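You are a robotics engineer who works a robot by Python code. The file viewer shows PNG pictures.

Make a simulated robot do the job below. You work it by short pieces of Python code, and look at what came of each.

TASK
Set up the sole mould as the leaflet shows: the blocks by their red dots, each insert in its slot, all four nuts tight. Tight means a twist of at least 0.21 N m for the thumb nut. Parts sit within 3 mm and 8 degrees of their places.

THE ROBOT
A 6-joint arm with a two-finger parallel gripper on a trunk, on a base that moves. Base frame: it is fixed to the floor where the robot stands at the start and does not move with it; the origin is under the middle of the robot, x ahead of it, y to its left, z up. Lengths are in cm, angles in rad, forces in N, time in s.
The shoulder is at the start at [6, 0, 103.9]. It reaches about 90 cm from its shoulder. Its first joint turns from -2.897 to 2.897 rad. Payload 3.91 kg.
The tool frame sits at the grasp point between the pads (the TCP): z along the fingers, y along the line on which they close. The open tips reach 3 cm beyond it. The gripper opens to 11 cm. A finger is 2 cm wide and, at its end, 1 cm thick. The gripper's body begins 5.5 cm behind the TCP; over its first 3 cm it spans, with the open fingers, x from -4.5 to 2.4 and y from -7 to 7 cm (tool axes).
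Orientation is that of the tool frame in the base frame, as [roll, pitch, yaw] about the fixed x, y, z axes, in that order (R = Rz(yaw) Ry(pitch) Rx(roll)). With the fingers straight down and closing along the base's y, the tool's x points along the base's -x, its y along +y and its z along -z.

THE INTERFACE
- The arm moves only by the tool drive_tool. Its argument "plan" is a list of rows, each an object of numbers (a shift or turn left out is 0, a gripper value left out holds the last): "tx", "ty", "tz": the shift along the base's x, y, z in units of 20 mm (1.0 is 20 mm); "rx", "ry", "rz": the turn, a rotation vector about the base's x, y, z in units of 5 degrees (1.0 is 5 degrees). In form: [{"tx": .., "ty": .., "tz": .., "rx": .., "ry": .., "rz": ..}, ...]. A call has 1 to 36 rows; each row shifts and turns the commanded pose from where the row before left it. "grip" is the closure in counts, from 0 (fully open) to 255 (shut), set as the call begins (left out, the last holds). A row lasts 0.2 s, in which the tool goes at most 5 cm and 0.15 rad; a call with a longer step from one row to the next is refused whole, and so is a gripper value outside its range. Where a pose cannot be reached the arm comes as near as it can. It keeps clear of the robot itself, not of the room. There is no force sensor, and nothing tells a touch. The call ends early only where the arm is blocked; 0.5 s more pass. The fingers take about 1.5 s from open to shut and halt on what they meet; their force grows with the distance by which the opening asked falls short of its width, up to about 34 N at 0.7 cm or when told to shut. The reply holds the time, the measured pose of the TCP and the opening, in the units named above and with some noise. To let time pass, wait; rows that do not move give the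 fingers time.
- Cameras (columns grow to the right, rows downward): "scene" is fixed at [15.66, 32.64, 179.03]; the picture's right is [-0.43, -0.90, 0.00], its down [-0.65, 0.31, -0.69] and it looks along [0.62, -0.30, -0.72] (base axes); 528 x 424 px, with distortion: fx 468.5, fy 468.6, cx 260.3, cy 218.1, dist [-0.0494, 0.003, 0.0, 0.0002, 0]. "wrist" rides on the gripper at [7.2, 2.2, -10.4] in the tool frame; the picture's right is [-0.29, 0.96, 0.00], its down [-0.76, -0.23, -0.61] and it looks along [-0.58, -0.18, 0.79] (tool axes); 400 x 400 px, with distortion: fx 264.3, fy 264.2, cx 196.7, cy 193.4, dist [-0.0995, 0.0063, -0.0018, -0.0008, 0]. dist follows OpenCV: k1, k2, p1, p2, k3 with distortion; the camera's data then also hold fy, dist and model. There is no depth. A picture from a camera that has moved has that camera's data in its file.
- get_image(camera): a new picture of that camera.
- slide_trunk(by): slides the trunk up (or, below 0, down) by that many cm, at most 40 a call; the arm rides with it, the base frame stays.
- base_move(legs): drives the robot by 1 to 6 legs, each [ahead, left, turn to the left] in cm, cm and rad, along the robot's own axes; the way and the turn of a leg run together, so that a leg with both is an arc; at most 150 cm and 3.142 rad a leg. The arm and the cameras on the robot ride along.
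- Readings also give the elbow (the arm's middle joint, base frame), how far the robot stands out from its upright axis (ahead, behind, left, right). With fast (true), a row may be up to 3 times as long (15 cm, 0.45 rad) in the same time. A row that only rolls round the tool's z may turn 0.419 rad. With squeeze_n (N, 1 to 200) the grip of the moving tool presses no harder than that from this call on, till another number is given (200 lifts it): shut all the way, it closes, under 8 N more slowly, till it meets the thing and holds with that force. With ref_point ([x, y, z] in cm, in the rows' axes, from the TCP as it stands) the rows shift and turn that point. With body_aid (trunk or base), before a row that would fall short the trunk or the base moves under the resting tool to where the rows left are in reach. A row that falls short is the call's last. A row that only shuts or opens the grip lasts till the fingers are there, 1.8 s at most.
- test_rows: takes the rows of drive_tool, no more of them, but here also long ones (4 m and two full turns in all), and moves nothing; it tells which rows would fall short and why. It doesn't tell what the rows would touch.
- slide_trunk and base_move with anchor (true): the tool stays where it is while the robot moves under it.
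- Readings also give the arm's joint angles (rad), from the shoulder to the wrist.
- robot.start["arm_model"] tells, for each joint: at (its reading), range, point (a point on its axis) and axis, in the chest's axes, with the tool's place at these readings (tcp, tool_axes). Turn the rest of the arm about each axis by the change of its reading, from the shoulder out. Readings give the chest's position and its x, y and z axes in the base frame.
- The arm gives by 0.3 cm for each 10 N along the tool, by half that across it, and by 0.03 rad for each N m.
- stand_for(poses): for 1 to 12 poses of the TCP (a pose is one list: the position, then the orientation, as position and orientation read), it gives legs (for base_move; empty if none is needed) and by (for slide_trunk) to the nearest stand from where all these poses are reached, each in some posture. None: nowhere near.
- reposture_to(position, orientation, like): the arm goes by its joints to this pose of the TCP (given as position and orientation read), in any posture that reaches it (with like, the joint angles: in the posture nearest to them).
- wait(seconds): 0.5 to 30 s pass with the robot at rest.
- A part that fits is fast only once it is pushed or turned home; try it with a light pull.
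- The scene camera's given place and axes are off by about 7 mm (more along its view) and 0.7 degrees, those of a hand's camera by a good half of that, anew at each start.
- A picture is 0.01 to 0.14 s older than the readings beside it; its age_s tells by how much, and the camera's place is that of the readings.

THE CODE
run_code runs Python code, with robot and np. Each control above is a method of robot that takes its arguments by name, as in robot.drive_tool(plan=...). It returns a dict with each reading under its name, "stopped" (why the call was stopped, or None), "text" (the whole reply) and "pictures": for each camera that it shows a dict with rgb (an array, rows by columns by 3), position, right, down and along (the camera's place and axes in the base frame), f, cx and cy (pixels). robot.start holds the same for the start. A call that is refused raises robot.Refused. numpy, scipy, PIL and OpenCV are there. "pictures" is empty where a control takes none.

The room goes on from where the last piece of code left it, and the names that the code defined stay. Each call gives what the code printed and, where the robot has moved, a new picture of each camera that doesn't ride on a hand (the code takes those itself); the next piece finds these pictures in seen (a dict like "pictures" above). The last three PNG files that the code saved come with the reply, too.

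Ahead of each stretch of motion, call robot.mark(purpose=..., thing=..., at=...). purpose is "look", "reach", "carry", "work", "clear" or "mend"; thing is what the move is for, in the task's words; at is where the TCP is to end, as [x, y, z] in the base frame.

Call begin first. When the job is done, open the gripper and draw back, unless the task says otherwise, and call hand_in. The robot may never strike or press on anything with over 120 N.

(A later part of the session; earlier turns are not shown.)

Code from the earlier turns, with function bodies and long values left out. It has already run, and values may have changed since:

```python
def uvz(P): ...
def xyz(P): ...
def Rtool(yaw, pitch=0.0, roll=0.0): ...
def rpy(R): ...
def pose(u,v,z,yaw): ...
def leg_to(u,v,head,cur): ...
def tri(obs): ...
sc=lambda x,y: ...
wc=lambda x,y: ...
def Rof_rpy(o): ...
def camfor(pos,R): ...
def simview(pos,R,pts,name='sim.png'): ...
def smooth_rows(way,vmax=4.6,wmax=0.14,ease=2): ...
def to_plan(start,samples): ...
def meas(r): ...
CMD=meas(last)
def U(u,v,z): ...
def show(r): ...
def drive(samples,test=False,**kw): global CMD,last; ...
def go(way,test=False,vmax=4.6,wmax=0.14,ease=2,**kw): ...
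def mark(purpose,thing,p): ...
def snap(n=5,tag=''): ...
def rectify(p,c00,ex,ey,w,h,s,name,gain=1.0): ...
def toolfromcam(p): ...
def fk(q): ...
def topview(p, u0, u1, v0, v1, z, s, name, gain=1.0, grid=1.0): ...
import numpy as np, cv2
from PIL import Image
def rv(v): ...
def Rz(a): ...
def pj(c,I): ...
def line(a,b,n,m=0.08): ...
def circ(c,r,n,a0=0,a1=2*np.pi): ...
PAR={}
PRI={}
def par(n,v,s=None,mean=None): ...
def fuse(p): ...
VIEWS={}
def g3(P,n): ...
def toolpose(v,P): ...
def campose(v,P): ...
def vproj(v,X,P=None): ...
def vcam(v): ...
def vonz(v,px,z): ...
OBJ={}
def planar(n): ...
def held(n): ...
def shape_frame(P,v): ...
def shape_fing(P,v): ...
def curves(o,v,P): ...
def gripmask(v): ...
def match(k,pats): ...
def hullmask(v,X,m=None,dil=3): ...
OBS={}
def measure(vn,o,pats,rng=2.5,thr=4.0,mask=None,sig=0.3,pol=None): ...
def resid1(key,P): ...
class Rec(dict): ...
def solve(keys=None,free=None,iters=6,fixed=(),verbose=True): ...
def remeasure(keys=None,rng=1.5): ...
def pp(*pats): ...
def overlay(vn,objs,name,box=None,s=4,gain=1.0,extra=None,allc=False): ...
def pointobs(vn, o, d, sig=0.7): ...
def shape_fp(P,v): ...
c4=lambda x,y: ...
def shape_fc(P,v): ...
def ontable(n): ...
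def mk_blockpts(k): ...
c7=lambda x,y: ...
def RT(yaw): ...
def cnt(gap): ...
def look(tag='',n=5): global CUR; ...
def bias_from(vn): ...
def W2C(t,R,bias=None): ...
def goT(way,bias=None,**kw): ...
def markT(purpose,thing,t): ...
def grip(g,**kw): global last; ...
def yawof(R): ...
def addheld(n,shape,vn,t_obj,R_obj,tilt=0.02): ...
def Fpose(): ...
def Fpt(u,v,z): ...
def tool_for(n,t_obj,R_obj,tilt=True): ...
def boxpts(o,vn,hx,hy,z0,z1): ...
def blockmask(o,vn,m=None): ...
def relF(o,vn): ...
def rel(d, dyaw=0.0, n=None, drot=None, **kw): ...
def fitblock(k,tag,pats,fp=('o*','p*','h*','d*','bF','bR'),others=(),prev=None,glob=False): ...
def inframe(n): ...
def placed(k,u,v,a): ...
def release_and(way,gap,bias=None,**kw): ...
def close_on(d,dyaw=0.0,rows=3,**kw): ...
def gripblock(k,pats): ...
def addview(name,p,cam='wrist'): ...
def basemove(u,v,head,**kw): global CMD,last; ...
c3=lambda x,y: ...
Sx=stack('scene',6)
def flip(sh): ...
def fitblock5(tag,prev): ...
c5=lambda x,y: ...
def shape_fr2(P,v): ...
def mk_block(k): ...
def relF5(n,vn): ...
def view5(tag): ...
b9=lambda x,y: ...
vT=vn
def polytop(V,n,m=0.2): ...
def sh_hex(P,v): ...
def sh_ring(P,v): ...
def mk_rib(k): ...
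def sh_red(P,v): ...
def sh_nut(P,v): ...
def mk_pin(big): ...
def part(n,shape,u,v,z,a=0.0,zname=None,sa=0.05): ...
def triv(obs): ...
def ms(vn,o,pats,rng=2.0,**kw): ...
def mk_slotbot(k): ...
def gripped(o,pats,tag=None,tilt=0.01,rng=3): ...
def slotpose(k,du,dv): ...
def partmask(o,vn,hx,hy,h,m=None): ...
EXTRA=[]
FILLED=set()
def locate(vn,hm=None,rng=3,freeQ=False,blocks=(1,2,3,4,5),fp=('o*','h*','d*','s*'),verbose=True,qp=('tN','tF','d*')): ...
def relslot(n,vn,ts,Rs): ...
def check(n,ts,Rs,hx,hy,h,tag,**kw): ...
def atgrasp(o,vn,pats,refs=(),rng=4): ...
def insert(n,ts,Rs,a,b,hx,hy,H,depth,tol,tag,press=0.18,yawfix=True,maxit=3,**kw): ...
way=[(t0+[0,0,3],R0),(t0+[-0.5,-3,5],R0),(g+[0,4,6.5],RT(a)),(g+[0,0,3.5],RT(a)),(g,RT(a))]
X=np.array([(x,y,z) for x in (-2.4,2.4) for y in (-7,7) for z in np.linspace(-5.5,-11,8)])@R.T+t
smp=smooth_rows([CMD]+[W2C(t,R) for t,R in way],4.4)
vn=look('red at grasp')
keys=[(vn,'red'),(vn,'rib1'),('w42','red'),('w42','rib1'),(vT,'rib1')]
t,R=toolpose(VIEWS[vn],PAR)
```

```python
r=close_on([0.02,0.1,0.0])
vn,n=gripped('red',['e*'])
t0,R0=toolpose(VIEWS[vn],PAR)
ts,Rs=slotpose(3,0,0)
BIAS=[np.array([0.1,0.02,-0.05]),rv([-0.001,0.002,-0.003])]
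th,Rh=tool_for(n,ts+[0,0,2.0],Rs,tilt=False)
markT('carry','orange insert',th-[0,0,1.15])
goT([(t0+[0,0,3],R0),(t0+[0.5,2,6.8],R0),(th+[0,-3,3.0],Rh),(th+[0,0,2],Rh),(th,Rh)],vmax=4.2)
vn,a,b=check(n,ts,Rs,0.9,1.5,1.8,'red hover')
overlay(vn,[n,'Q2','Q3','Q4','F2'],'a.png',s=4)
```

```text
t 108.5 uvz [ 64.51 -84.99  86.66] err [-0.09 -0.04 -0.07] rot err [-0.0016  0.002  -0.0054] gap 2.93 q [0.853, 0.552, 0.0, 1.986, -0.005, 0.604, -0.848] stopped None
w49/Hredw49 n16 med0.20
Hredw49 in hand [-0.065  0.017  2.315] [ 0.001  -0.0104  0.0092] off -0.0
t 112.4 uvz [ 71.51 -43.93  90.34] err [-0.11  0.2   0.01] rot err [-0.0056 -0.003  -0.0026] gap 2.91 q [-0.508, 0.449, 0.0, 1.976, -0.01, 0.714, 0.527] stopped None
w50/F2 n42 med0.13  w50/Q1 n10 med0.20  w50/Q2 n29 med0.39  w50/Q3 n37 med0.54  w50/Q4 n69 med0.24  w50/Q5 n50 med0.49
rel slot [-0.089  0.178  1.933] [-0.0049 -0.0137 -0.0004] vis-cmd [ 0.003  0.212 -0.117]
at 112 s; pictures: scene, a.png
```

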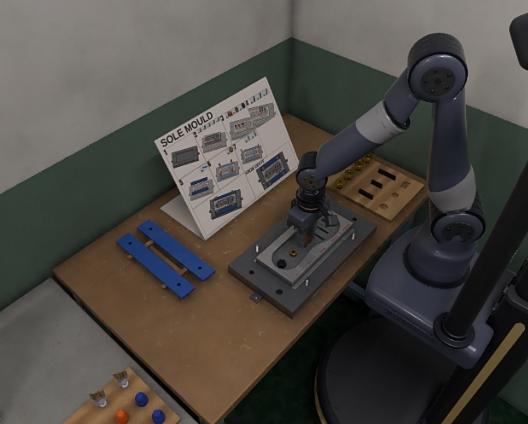

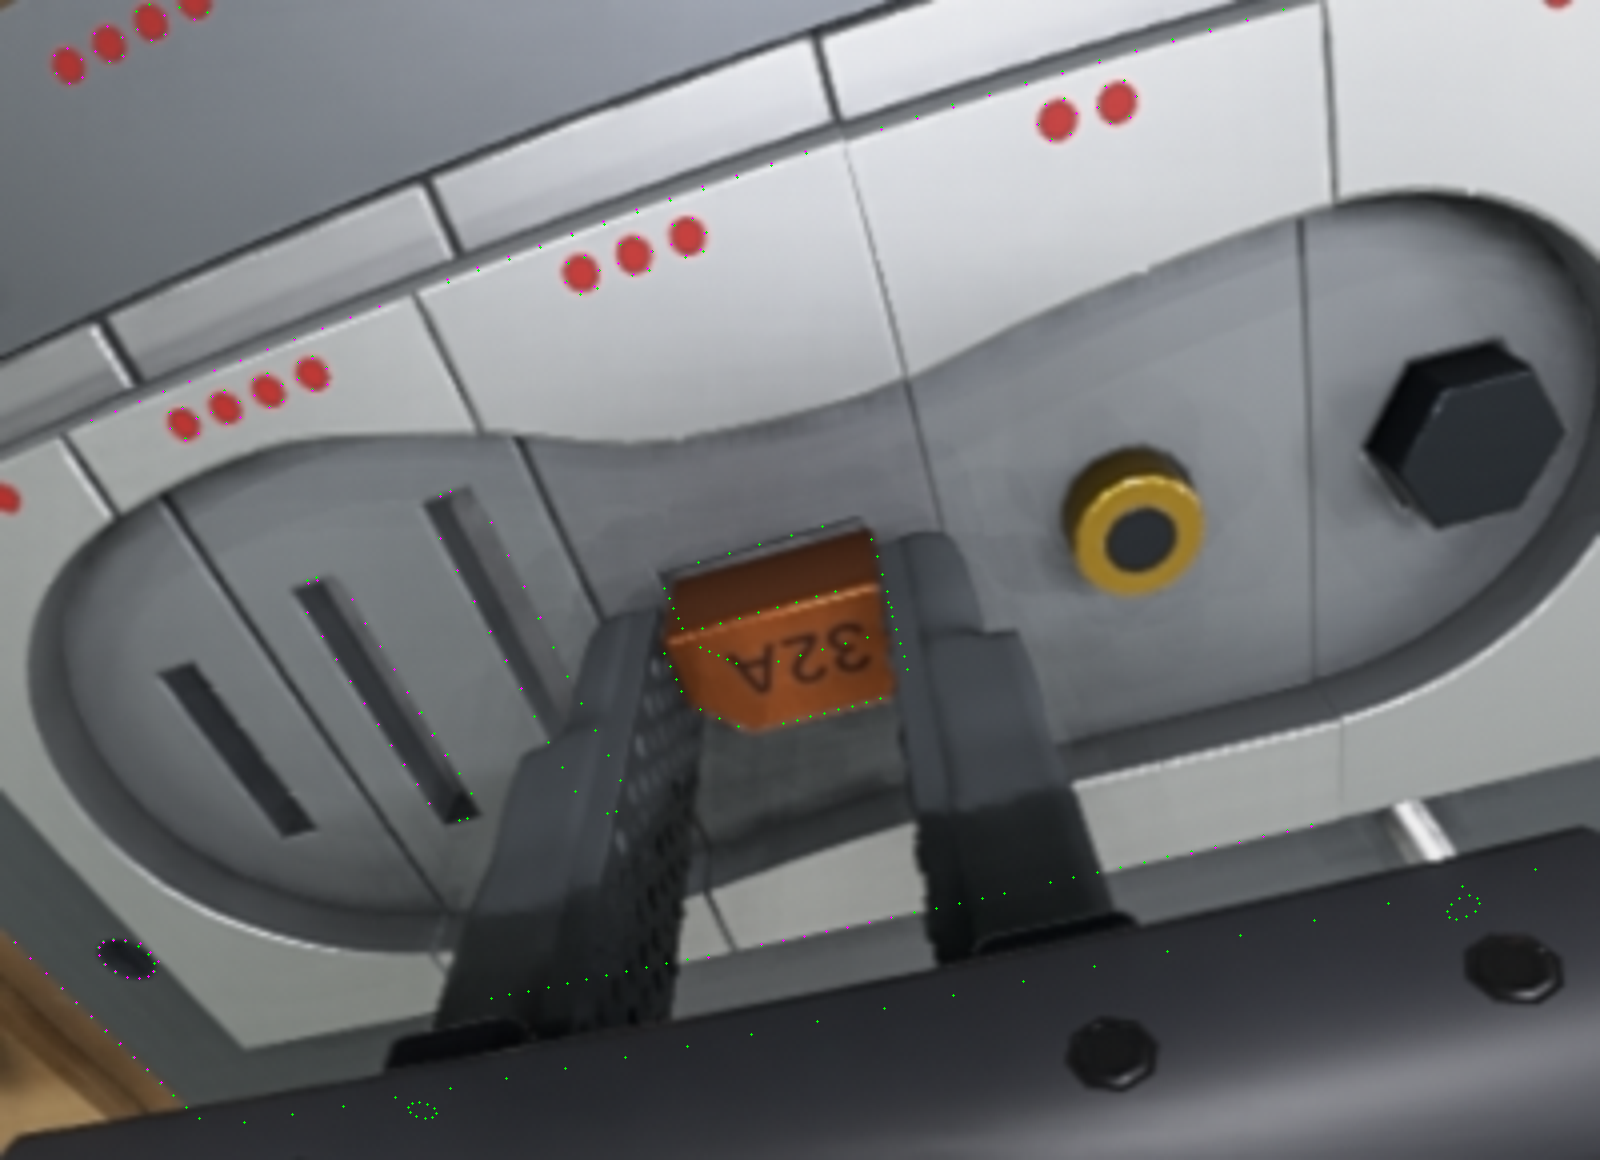

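```python
keys=locate(vn,partmask(n,vn,0.9,1.5,1.8),freeQ=True,rng=2); pp('Q*',vn+'_*')
for key in keys:
    print(key[1],{k:float(np.median(((vproj(VIEWS[vn],curves(key[1],VIEWS[vn],PAR)[k][0][i])-M)*N).sum(1)).round(2)) for k,(i,M,N) in OBS[key]['d'].items() if k[0]!='d'})
ts,Rs=slotpose(3,0,0); a,b=relslot(n,vn,ts,Rs); print(a,b)
t,R=OBJ[n][1](PAR,VIEWS[vn]); X=np.array([(-PAR['reda'],y,-1.72) for y in np.linspace(-1.5,1.5,9)])@R.T+t
overlay(vn,[n,'Q3'],'a.png',(150,115,245,195),14,2.0,extra=X)
```

```text
w50/F2 n39 med0.06  w50/Q1 n10 med0.05  w50/Q2 n29 med0.09  w50/Q3 n37 med0.10  w50/Q4 n69 med0.17  w50/Q5 n50 med0.19
Q1_u=-0.01275(0.019) Q1_v=10.530(0.05) Q1_a=0.001(0.0029) Q2_u=0.02626(0.012) Q2_v=5.303(0.018) Q2_a=-0.0007633(0.0023) Q3_u=0.00792(0.0093) Q3_v=0.1573(0.015) Q3_a=0.004366(0.0022) Q4_u=0.02371(0.0079) Q4_v=-5.12(0.0089) Q4_a=-0.001297(0.0015) Q5_u=0.05602(0.013) Q5_v=-10.479(0.0097) Q5_a=-0.0005248(0.0021) w50_tx=0.06901(0.01) w50_rx=-0.001072(0.00059) w50_ty=-0.04479(0.011) w50_ry=0.0008397(0.001) w50_tz=-0.1422(0.01) w50_rz=-0.001306(0.00062)
F2 {'oR': 0.07, 'hFR': -0.01}
Q1 {'tF': 0.02}
Q2 {'tN': -0.07, 'tF': -0.07}
Q3 {'tN': 0.01, 'tF': -0.18}
Q4 {'tN': 0.21, 'tF': -0.29, 'sS10': 0.23, 'sS12': -0.23, 'sS13': -0.25, 'sS20': -0.43, 'sS22': -0.12, 'sS23': -0.67}
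Q5 {'tN': 0.88, 'tF': -0.13, 'tRn': -0.12, 'tRf': 0.0, 'sS30': -0.19, 'sS31': -0.01, 'sS32': -1.05, 'sS33': -0.48}
[-0.06015711  0.18082758  1.91588077] [-0.0051353  -0.01491279 -0.00029139]
at 112 s; pictures: a.png
```

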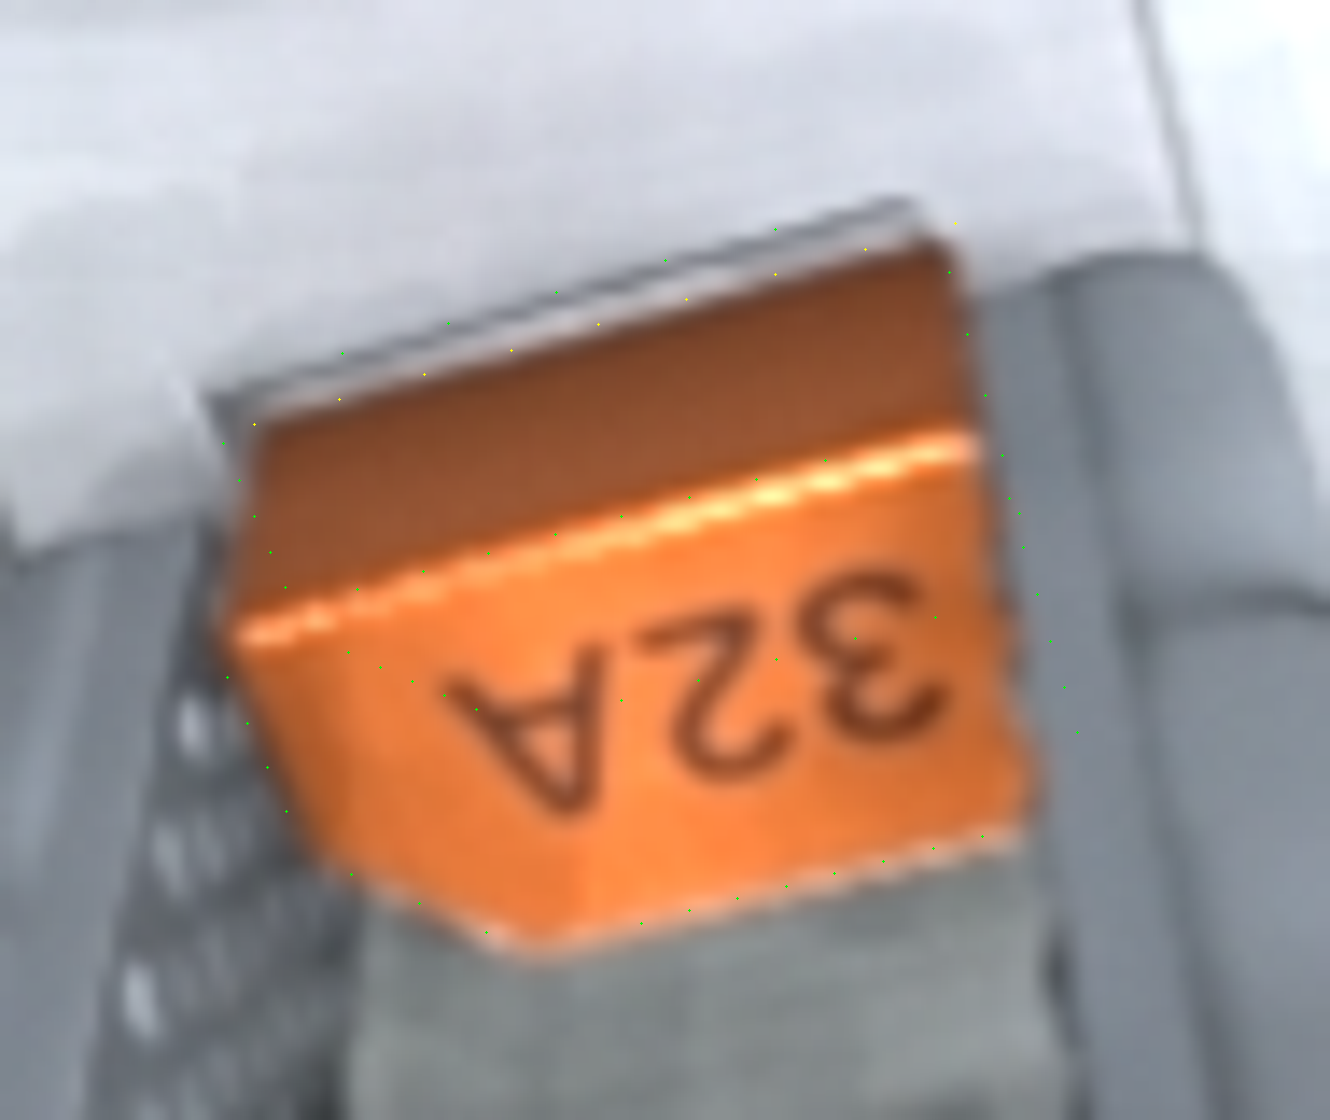

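```python
def insert(n,ts,Rs,a,b,hx,hy,H,depth,tol,tag,press=0.18,yawfix=True,maxit=3,**kw):
    for it in range(maxit+1):
        dy=-b[2] if yawfix else 0
        c=a.copy()
        if it==0: c[:2]-=0.6*(bias_from(CUR)[0]-BIAS[0])[:2]
        if max(abs(a[0]),abs(a[1]),abs(c[0]),abs(c[1]))<tol: break
        if it==maxit: print('not lined up'); return CUR,a,b
        dz=min(0,(H+0.15)-a[2])
        rel([(-c[0]*0.9,-c[1]*0.9,dz,2)],dyaw=dy)
        vn,a,b=check(n,ts,Rs,hx,hy,H,tag+' mouth',verbose=False,**kw)
    dy=-b[2] if yawfix else 0
    drop=a[2]-(H-depth)+press; d1=max(0,min(a[2]-H-0.1,0.3))
    rel([(-c[0]*0.7,-c[1]*0.7,-d1,1),(0,0,-(drop-d1),max(3,int(np.ceil((drop-d1)/0.35))))],dyaw=dy)
    return check(n,ts,Rs,hx,hy,H,tag+' in',verbose=False,**kw)
par(n+'_rz',0.003,0.003)
vn,a,b=insert(n,ts,Rs,a,b,0.9,1.5,1.72,0.86,0.07,'red',yawfix=False)
overlay(vn,[n],'a.png',(130,90,270,220),6,1.6)
```

```text
t 113.2 uvz [ 71.61 -44.03  90.25] err [-0.    0.18 -0.03] rot err [-0.0056 -0.003  -0.0026] gap 2.91 q [-0.503, 0.45, 0.0, 1.976, -0.01, 0.714, 0.522] stopped None
rel slot [0.004 0.023 1.883] [-0.0053 -0.0148 -0.0067] vis-cmd [ 0.063  0.102 -0.121]
t 114.4 uvz [ 71.53 -44.21  89.18] err [-0.08  0.02  0.1 ] rot err [-0.0046 -0.006  -0.0036] gap 2.91 q [-0.501, 0.475, 0.0, 1.984, -0.01, 0.679, 0.52] stopped None
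rel slot [-0.039 -0.045  0.927] [-0.004  -0.0166 -0.0061] vis-cmd [0.019 0.047 0.126]
at 114 s; pictures: scene, a.png
```

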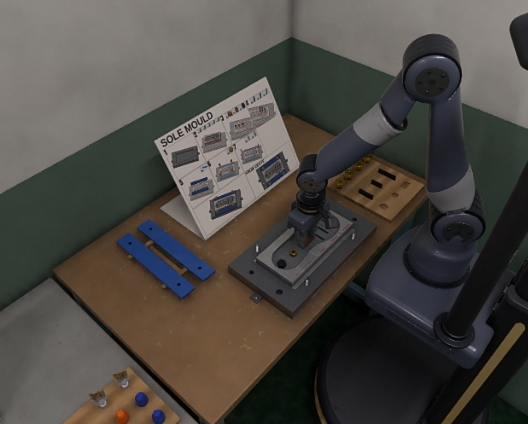

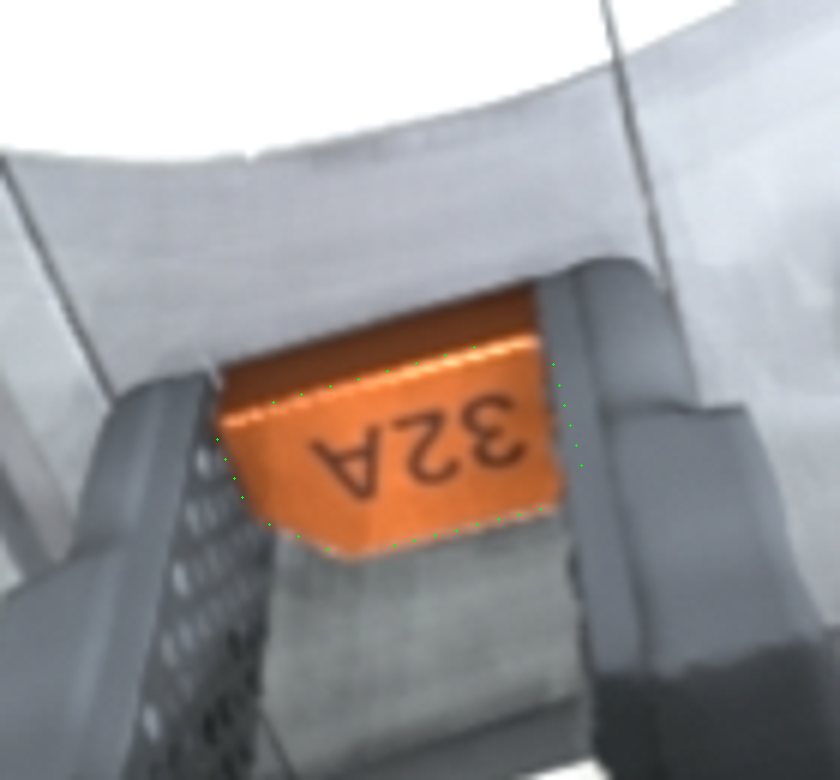

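```python
markT('clear','orange insert',toolpose(VIEWS[vn],PAR)[0]+[0,0,5])
r=drive([CMD],grip=cnt(3.8))
FILLED.add(3); part('redP',sh_red,ts[0],ts[1],ts[2]+0.87); EXTRA.append(('redP',0.9,1.5,0.9))
def fetch(o,thing,zg,gap,yaw=0.0,lift=5.0,bias=None,dxy=(0,0)):
    t0,R0=toolpose(VIEWS[CUR],PAR)
    g=np.array([PAR[o+'_u']+dxy[0],PAR[o+'_v']+dxy[1],zg]); markT('reach',thing,g)
    d=g[:2]-t0[:2]; d/=np.linalg.norm(d); zt=max(t0[2]+lift,zg+6.5)
    way=[(t0+[0,0,3],R0),(np.r_[t0[:2]+3*d,zt],R0),(np.r_[g[:2]-3*d,max(zg+6.5,zt-1)],RT(yaw)),(g+[0,0,3.5],RT(yaw)),(g,RT(yaw))]
    return way
BIAS_T=[np.array([-0.02,-0.06,-0.06]),rv([0.0,0.001,-0.003])]
way=fetch('rib1','long rib insert',84.31+2.33,2.0)
goT(way,bias=BIAS_T,vmax=4.4)
vn=look('rib1 at grasp')
d,R=atgrasp('rib1',vn,['e*'],['rib3','rib2','nut2','nut1'])
overlay(vn,['rib1','rib3','rib2','nut2','nut3'],'a.png',s=3,gain=1.2)
```

```text
t 115.0 uvz [ 71.5  -44.27  89.2 ] err [-0.11 -0.04  0.12] rot err [-0.0046 -0.004  -0.0046] gap 3.8 q [-0.501, 0.476, 0.0, 1.986, -0.009, 0.675, 0.518] stopped None
t 118.7 uvz [ 70.95 -84.8   86.66] err [-0.14 -0.06 -0.04] rot err [-0.0026 -0.     -0.0004] gap 3.81 q [0.721, 0.621, 0.0, 1.845, -0.003, 0.67, -0.716] stopped None
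w53/rib1 n33 med0.11  w53/rib3 n34 med0.18
tool-part [-0.012  0.05   2.371] yaw 0.0019 part yaw -0.0023 vis-cmd [-0.032 -0.01  -0.02 ]
at 119 s; pictures: scene, a.png
```

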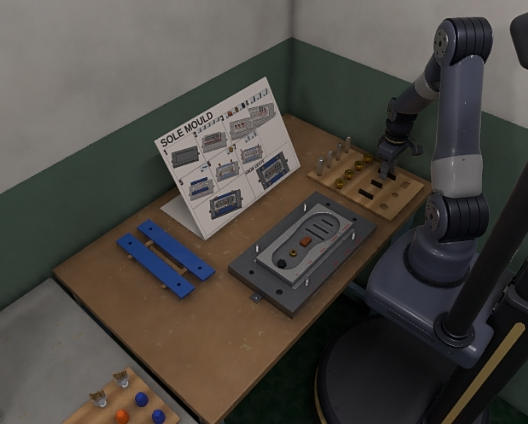

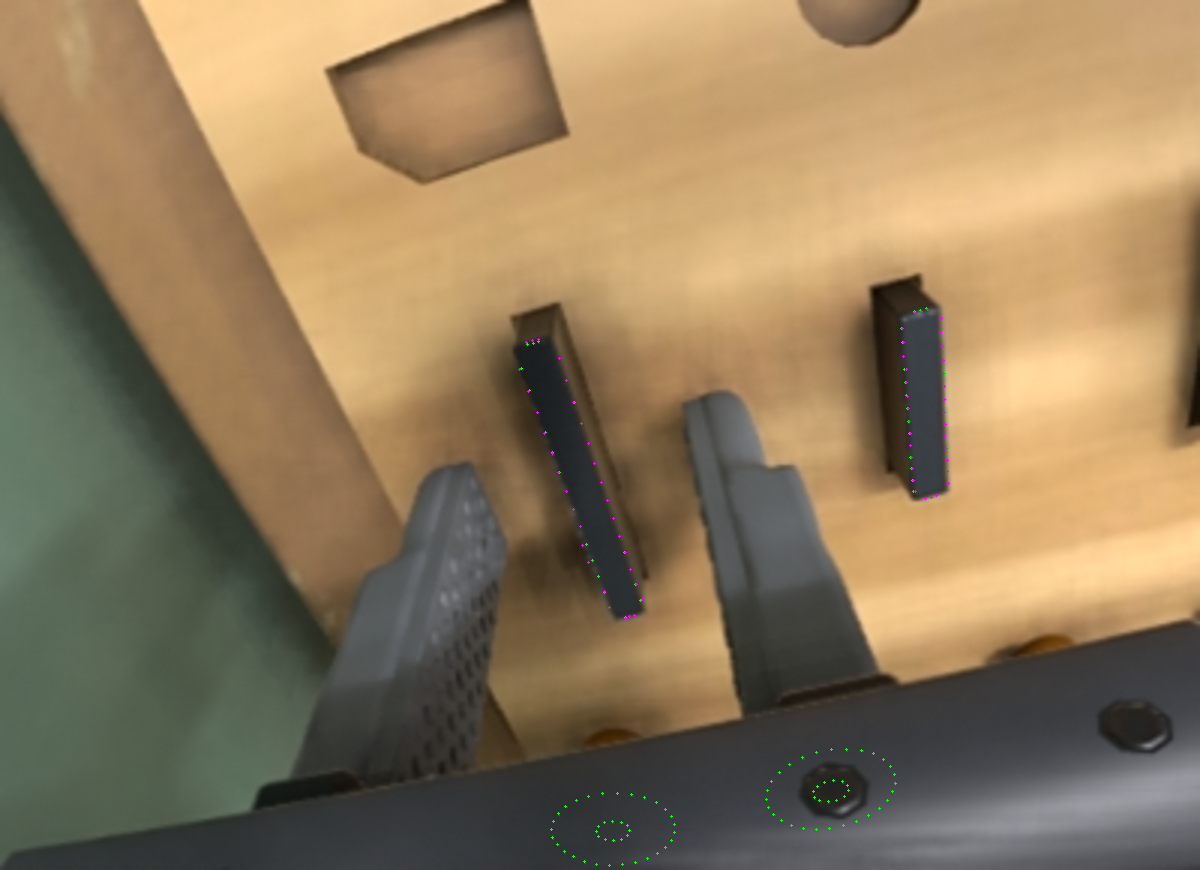

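```python
def carry_rib(o,k,sv,thing,dv):
    r=close_on([0,dv,0.0])
    vn,n=gripped(o,['e*'],rng=2)
    par(n+'_rz',PAR[n+'_rz'],0.002); PRI[n+'_rz']=(0,0.002); PRI[n+'_ty']=(0,0.02); solve([(vn,n)],free=[n+'*'],verbose=False); print(g3(PAR,n+'_t').round(3),g3(PAR,n+'_r').round(4))
    t0,R0=toolpose(VIEWS[vn],PAR)
    ts,Rs=slotpose(k,0,sv)
    th,Rh=tool_for(n,ts+[0,0,2.0],Rs,tilt=False)
    markT('carry',thing,th-[0,0,1.15])
    goT([(t0+[0,0,3],R0),(t0+[0,2,6.8],R0),(th+[0,-3,3.0],Rh),(th+[0,0,2],Rh),(th,Rh)],vmax=4.2)
    vn,a,b=check(n,ts,Rs,PAR[o+'a'],0.35,1.8,o+' hover',freeQ=True)
    ts,Rs=slotpose(k,0,sv); a,b=relslot(n,vn,ts,Rs); print(a.round(3),b.round(4))
    return vn,n,ts,Rs,a,b
for k in range(1,6):
    for s,sg in (('u',0.02),('v',0.03),('a',0.002)): par('Q%d_%s'%(k,s),PAR['Q%d_%s'%(k,s)],sg)
BIAS=[np.array([0.04,0.08,-0.1]),rv([-0.004,-0.003,-0.004])]
vn,n,ts,Rs,a,b=carry_rib('rib1',4,1.3,'long rib insert',-0.04)
overlay(vn,[n,'Q3','Q4','Q5','F2'],'a.png',s=4,gain=1.3)
```

```text
t 120.1 uvz [ 71.15 -84.7   86.63] err [ 0.06  0.08 -0.07] rot err [-0.0026 -0.     -0.0004] gap 0.58 q [0.719, 0.621, 0.0, 1.843, -0.003, 0.674, -0.716] stopped None
w54/Hrib1w54 n9 med0.30
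Hrib1w54 in hand [9.400e-02 2.000e-03 2.395e+00] [ 0.0012  0.0025 -0.0047] off 0.0
[0.092 0.008 2.4  ] [ 0.0009  0.0018 -0.0002]
t 123.9 uvz [ 71.87 -48.16  90.38] err [ 0.06  0.03 -0.08] rot err [-0.0086 -0.004   0.001 ] gap 0.58 q [-0.384, 0.415, 0.0, 2.023, -0.007, 0.703, 0.393] stopped None
w55/F2 n62 med0.08  w55/Q2 n14 med0.08  w55/Q3 n40 med0.07  w55/Q4 n49 med0.07  w55/Q5 n96 med0.16
rel slot [-0.01  -0.107  1.992] [-0.0046  0.0009  0.005 ] vis-cmd [ 0.028 -0.013 -0.108]
[-0.004 -0.105  1.992] [-0.0046  0.0009  0.0051]
at 124 s; pictures: scene, a.png
```

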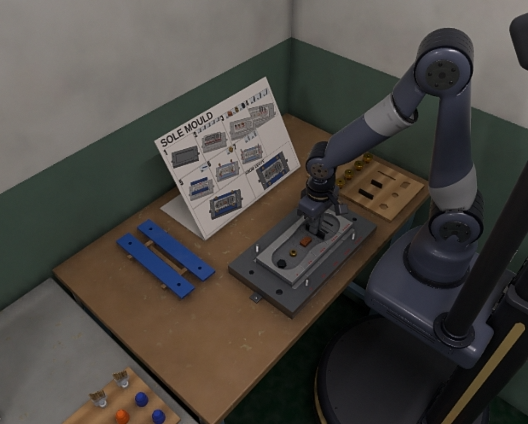

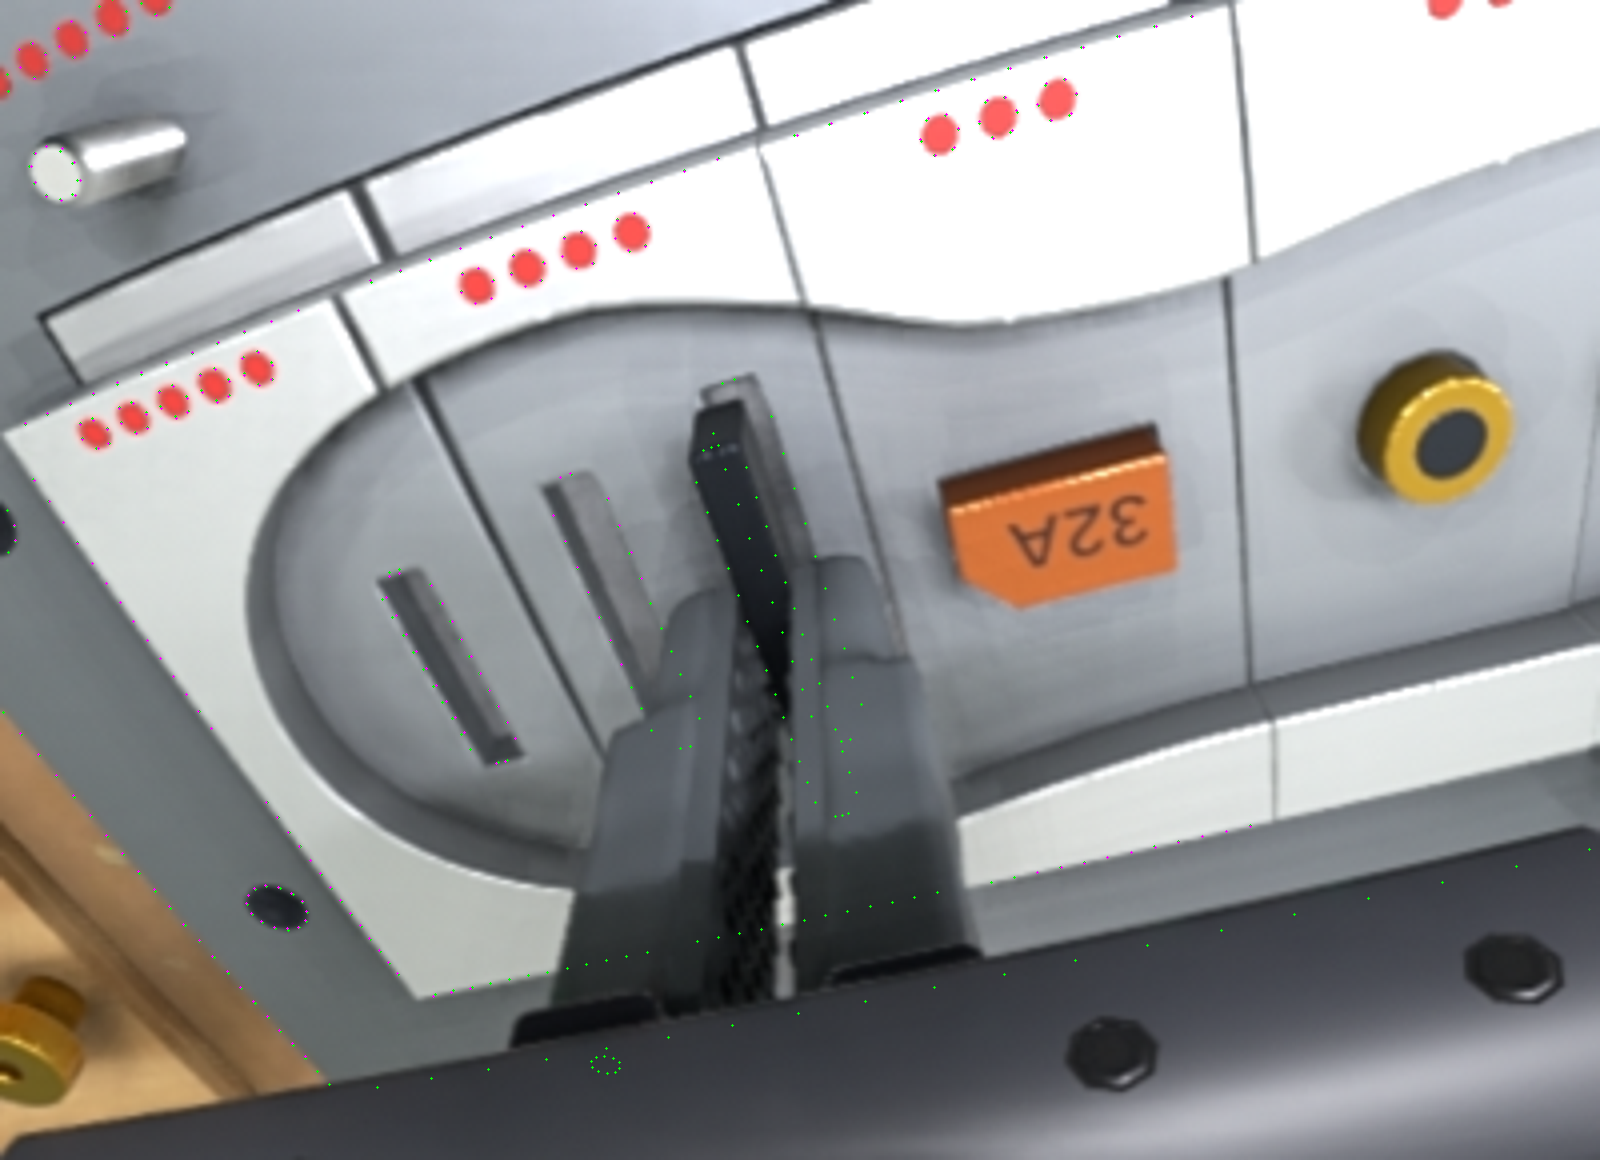

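```python
def ribzoom(vn,n,o,k,name):
    t,R=OBJ[n][1](PAR,VIEWS[vn]); aa=PAR[o+'a']; X=np.array([(-aa,y,z) for y in np.linspace(-.32,.32,4) for z in (0,-1.72)])@R.T+t
    c_=vproj(VIEWS[vn],X).mean(0).round().astype(int)
    return overlay(vn,[n,'Q%d'%k],name,(c_[0]-25,c_[1]-22,c_[0]+25,c_[1]+28),14,2.5,extra=X)
i1=ribzoom('w54',n,'rib1',4,None); i2=ribzoom(vn,n,'rib1',4,None); Image.fromarray(np.hstack([i1,i2])).save('a.png')
```

```text
at 124 s; pictures: a.png
```

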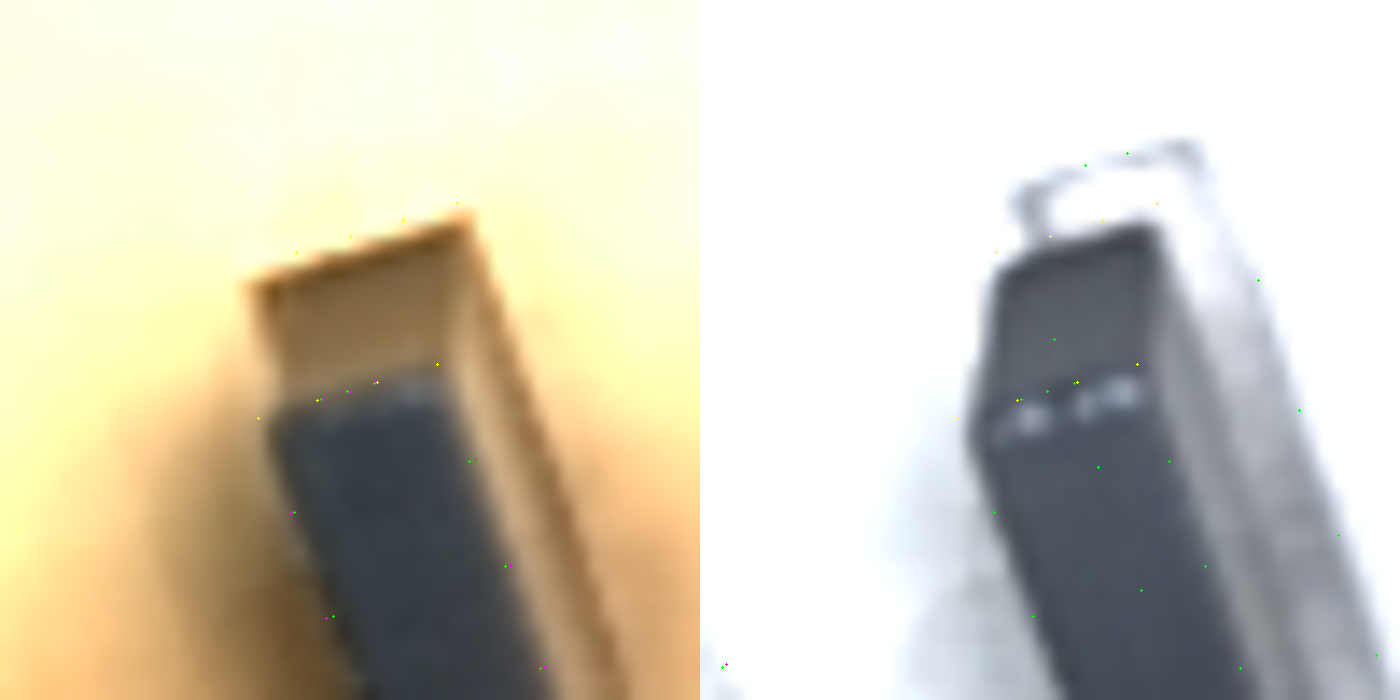

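```python
PAR[n+'_tx']-=0.035; a,b=relslot(n,vn,ts,Rs)
vn,a,b=insert(n,ts,Rs,a,b,PAR['rib1a'],0.35,1.72,0.86,0.06,'rib1')
overlay(vn,[n],'a.png',(130,70,270,220),6,1.8)
```

```text
t 124.8 uvz [ 71.72 -48.2   90.18] err [-0.05 -0.05 -0.16] rot err [-0.0056 -0.001  -0.0009] gap 0.58 q [-0.384, 0.421, 0.0, 2.023, -0.002, 0.702, 0.393] stopped None
rel slot [ 0.03  -0.047  1.857] [-0.0016  0.0046 -0.0006] vis-cmd [ 0.07  -0.007 -0.122]
t 125.9 uvz [ 71.76 -48.1   89.24] err [0.01 0.01 0.07] rot err [-0.0076 -0.001  -0.0015] gap 0.58 q [-0.386, 0.447, 0.0, 2.028, -0.003, 0.668, 0.396] stopped None
rel slot [ 0.018 -0.027  0.912] [-0.0029  0.0046 -0.0007] vis-cmd [ 0.079 -0.017  0.11 ]
at 126 s; pictures: scene, a.png
```

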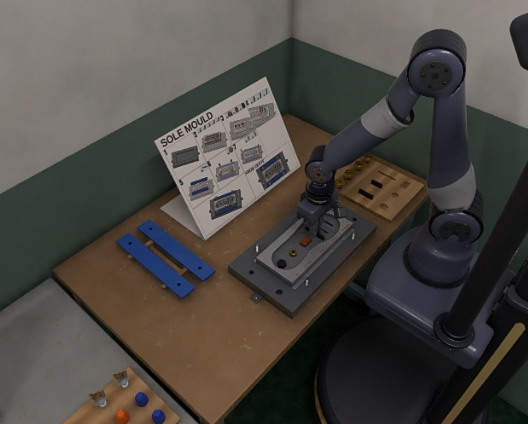

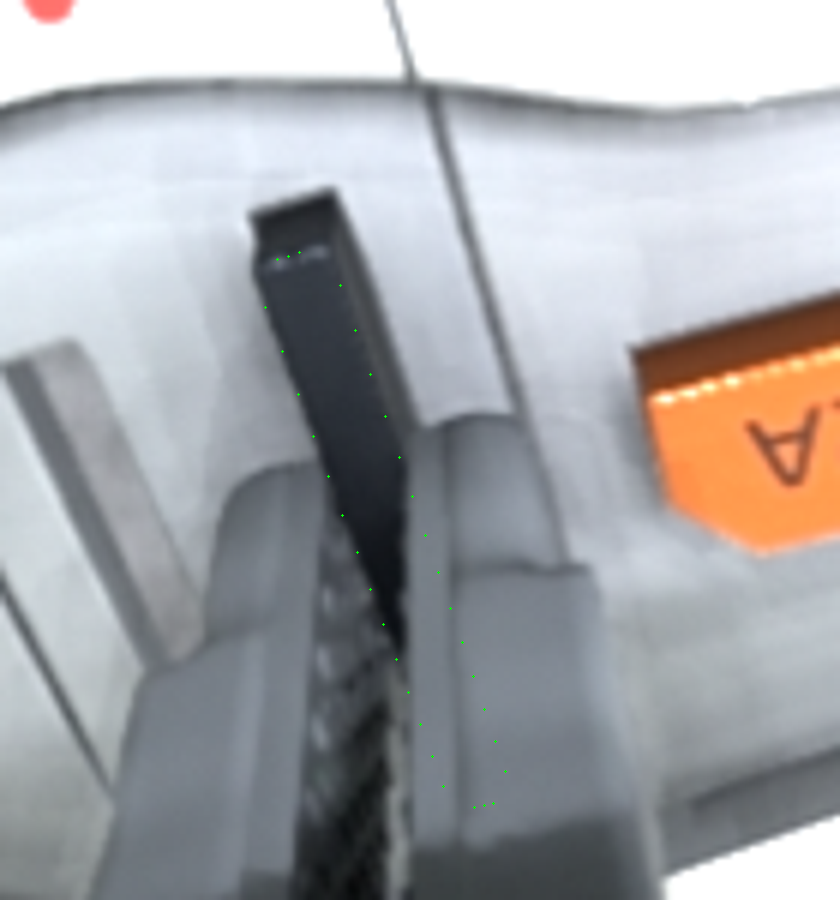

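```python
def letgo(thing,gap):
    markT('clear',thing,toolpose(VIEWS[CUR],PAR)[0]+[0,0,5]); return drive([CMD],grip=cnt(gap))
letgo('long rib insert',1.75)
part('rib1P',mk_rib(1),ts[0],ts[1],ts[2]+0.87); EXTRA.append(('rib1P',3.05,0.42,0.9))
goT(fetch('rib2','middle rib insert',84.31+2.33,1.8),bias=BIAS_T,vmax=4.4)
vn=look('rib2 at grasp')
par('rib2a',2.36,0.03)
for k in [k for k in OBS if k[1]=='rib2']: OBS[k]['d'].pop('e3',None)
measure(vn,'rib2',['e*'],rng=3); measure(vn,'rib3',['e*'],rng=3)
keys=[k for k in OBS if k[1]=='rib2']+[(vn,'rib3')]; solve(keys,free=['rib2*',vn+'_*'],verbose=False); remeasure([(vn,'rib2'),(vn,'rib3')],1.2); solve(keys,free=['rib2*',vn+'_*']); pp('rib2*')
t,R=toolpose(VIEWS[vn],PAR); d=t-OBJ['rib2'][1](PAR,None)[0]; print(d,yawof(R),bias_from(vn)[0])
overlay(vn,['rib2','rib3'],'b.png',(60,60,260,230),5,gain=1.4)
if abs(d[1])<0.35 and abs(d[2]-2.33)<0.2:
    BIAS=[np.array([0.06,0.0,-0.11]),rv([-0.003,-0.001,-0.002])]
    vn,n,ts,Rs,a,b=carry_rib('rib2',4,-1.3,'middle rib insert',-0.7*d[1])
    ribzoom(vn,n,'rib2',4,'a.png')
```

```text
t 126.6 uvz [ 71.91 -48.22  89.1 ] err [ 0.16 -0.1  -0.07] rot err [-0.0086 -0.004  -0.0015] gap 1.79 q [-0.386, 0.452, 0.0, 2.028, -0.005, 0.665, 0.396] stopped None
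t 129.0 uvz [ 71.02 -72.97  86.71] err [-0.01 -0.19  0.01] rot err [-0.0056 -0.001  -0.0024] gap 1.79 q [0.429, 0.513, 0.0, 2.053, -0.005, 0.571, -0.422] stopped None
w34/rib2 n15 med0.08  w27/rib2 n19 med0.08  w35/rib2 n29 med0.15  w58/rib2 n23 med0.27  w58/rib3 n23 med0.16
rib2a=2.331(0.01) rib2_u=71.138(0.011) rib2_v=-72.840(0.0034) rib2_a=-0.0007239(0.0022)
[ 0.03560537 -0.1719737   2.44404407] 0.0019479212618333575 [ 0.13951122 -0.23290455  0.05320711]
t 130.1 uvz [ 71.02 -72.86  86.74] err [-0.01 -0.2   0.04] rot err [-0.0056 -0.     -0.0024] gap 0.61 q [0.426, 0.513, 0.0, 2.054, -0.007, 0.569, -0.417] stopped None
w59/Hrib2w59 n6 med0.33
Hrib2w59 in hand [2.500e-02 2.000e-03 2.418e+00] [ 0.003   0.0023 -0.0062] off 0.0
[0.021 0.005 2.426] [ 0.0032  0.0017 -0.0001]
t 132.7 uvz [ 71.71 -50.58  90.28] err [-0.    0.14 -0.22] rot err [-0.0086 -0.003   0.0012] gap 0.61 q [-0.312, 0.394, 0.0, 2.056, -0.009, 0.688, 0.321] stopped None
w60/F2 n67 med0.06  w60/Q2 n6 med0.08  w60/Q3 n37 med0.06  w60/Q4 n39 med0.09  w60/Q5 n82 med0.11
rel slot [-0.091  0.02   1.954] [-0.0028 -0.0007  0.0048] vis-cmd [-0.037  0.035 -0.156]
[-0.103  0.04   1.954] [-0.0028 -0.0007  0.0052]
at 133 s; pictures: scene, b.png, a.png
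```

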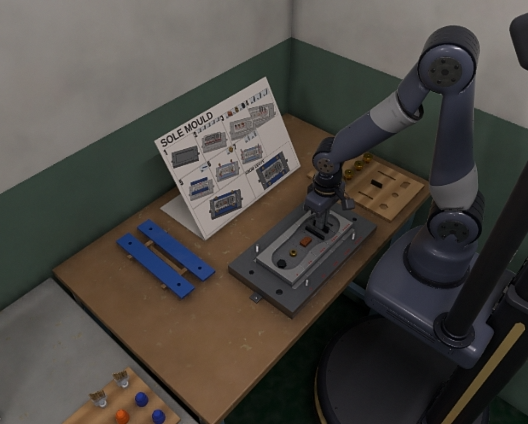

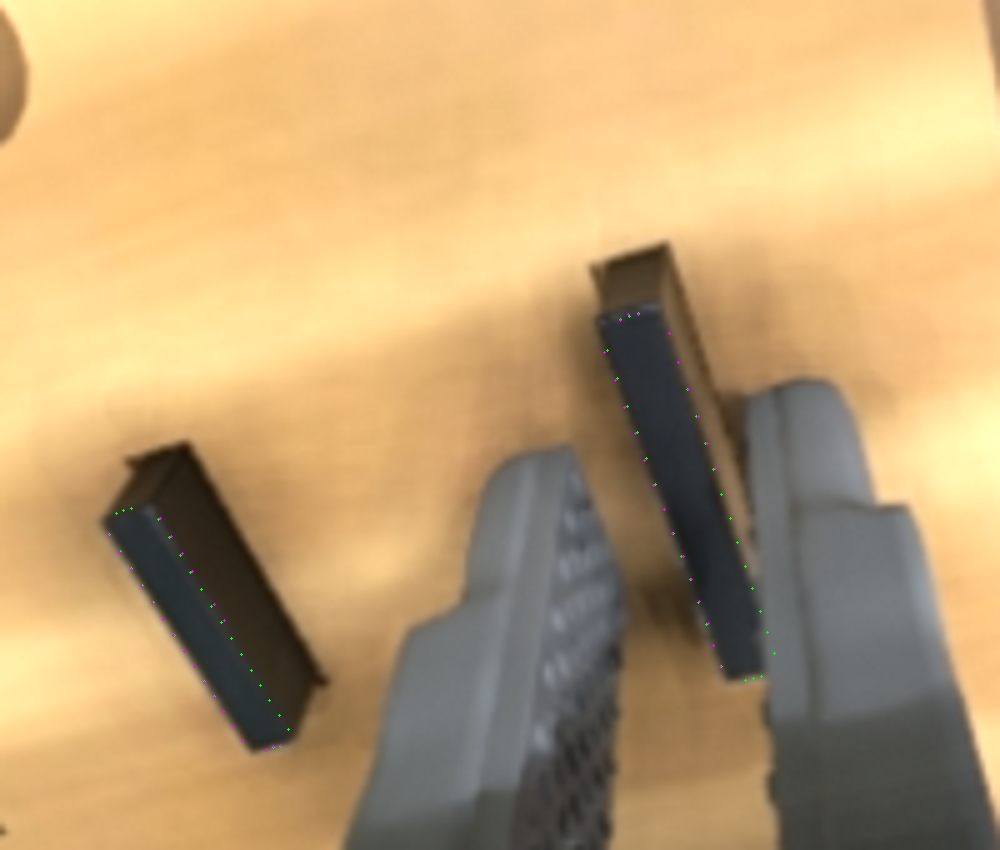

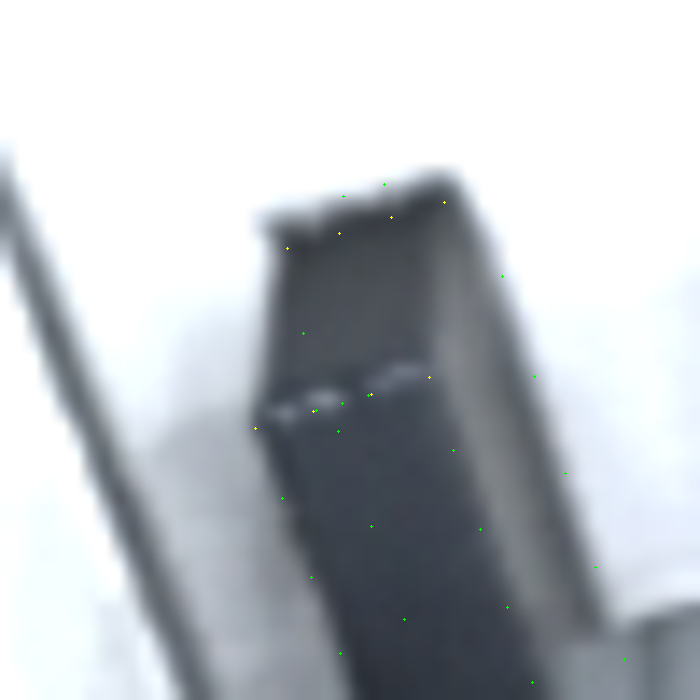

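```python
PAR[n+'_tx']+=0.025; a,b=relslot(n,vn,ts,Rs)
vn,a,b=insert(n,ts,Rs,a,b,PAR['rib2a'],0.35,1.72,0.86,0.06,'rib2')
overlay(vn,[n],'a.png',(130,70,270,220),5,1.8)
```

```text
t 133.9 uvz [ 71.7  -50.78  90.42] err [-0.07 -0.05  0.  ] rot err [-0.0036  0.002  -0.0016] gap 0.61 q [-0.304, 0.396, 0.0, 2.054, 0.003, 0.695, 0.312] stopped None
rel slot [-0.106 -0.073  1.969] [ 0.0032  0.0052 -0.003 ] vis-cmd [-0.063 -0.076 -0.057]
t 134.6 uvz [ 71.9  -50.65  90.33] err [0.04 0.01 0.01] rot err [-0.0036  0.002  -0.0046] gap 0.61 q [-0.304, 0.401, 0.0, 2.049, 0.003, 0.693, 0.312] stopped None
rel slot [ 0.042 -0.028  1.856] [ 0.003   0.0057 -0.0032] vis-cmd [-0.009 -0.097 -0.071]
t 135.9 uvz [ 71.81 -50.71  89.41] err [-0.02 -0.07  0.27] rot err [-0.0036 -0.      0.0003] gap 0.61 q [-0.305, 0.429, 0.0, 2.056, 0.002, 0.658, 0.307] stopped None
rel slot [0.006 0.046 0.933] [0.0022 0.0041 0.0057] vis-cmd [-0.019 -0.04   0.183]
at 136 s; pictures: scene, a.png
```

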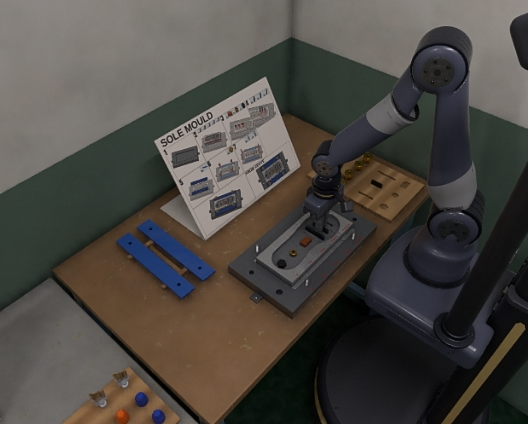

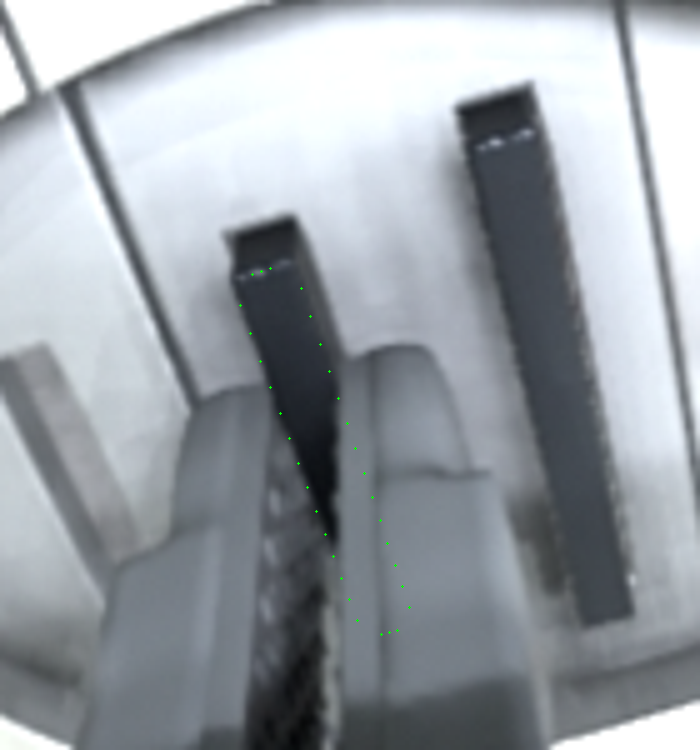

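```python
letgo('middle rib insert',1.7)
part('rib2P',mk_rib(2),ts[0],ts[1],ts[2]+0.87); EXTRA.append(('rib2P',2.45,0.42,0.9)); FILLED.add(4)
BIAS_T=[np.array([0.04,-0.14,0.02]),rv([-0.002,0.0,-0.002])]
goT(fetch('rib3','short rib insert',84.31+2.33,1.8),bias=BIAS_T,vmax=4.4)
vn=look('rib3 at grasp')
d,R=atgrasp('rib3',vn,['e*'],[],rng=3.5)
overlay(vn,['rib3'],'b.png',(120,70,260,210),5,gain=1.4)
if abs(d[1])<0.35 and abs(d[2]-2.33)<0.2:
    BIAS=[np.array([-0.02,-0.03,-0.08]),rv([-0.001,0.0,-0.002])]
    vn,n,ts,Rs,a,b=carry_rib('rib3',5,0.98,'short rib insert',-0.7*d[1])
    ribzoom(vn,n,'rib3',5,'a.png')
```

```text
t 136.5 uvz [ 71.82 -50.58  89.13] err [-0.01  0.06 -0.01] rot err [-0.0036 -0.      0.0003] gap 1.69 q [-0.307, 0.435, 0.0, 2.058, 0.002, 0.653, 0.309] stopped None
t 139.3 uvz [ 70.98 -78.76  86.47] err [-0.04 -0.08 -0.15] rot err [-0.0046  0.002  -0.0014] gap 1.69 q [0.586, 0.564, 0.0, 1.963, -0.007, 0.614, -0.578] stopped None
w64/rib3 n23 med0.17
tool-part [-0.059 -0.01   2.268] yaw 0.0013 part yaw -0.0032 vis-cmd [-0.019 -0.15  -0.043]
t 140.3 uvz [ 71.07 -78.73  86.65] err [ 0.04 -0.06  0.03] rot err [-0.0046  0.004  -0.0014] gap 0.56 q [0.586, 0.562, 0.0, 1.962, -0.009, 0.616, -0.578] stopped None
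w65/Hrib3w65 n3 med0.11
Hrib3w65 in hand [-0.153  0.     2.362] [ 0.0026 -0.0033 -0.0078] off 0.0
[-0.153  0.     2.362] [ 0.0027 -0.0033 -0.    ]
t 142.7 uvz [ 71.29 -53.74  90.34] err [-0.33 -0.01 -0.07] rot err [-0.0056  0.004  -0.0017] gap 0.56 q [-0.215, 0.377, 0.0, 2.086, -0.005, 0.682, 0.222] stopped None
w66/F2 n52 med0.08  w66/Q3 n30 med0.04  w66/Q4 n47 med0.05  w66/Q5 n56 med0.09
rel slot [-0.223  0.003  2.008] [-0.0032  0.0019  0.0016] vis-cmd [-0.23  -0.013 -0.072]
[-2.200e-01 -2.000e-03  2.008e+00] [-0.0032  0.0019  0.0028]
at 143 s; pictures: scene, b.png, a.png
```

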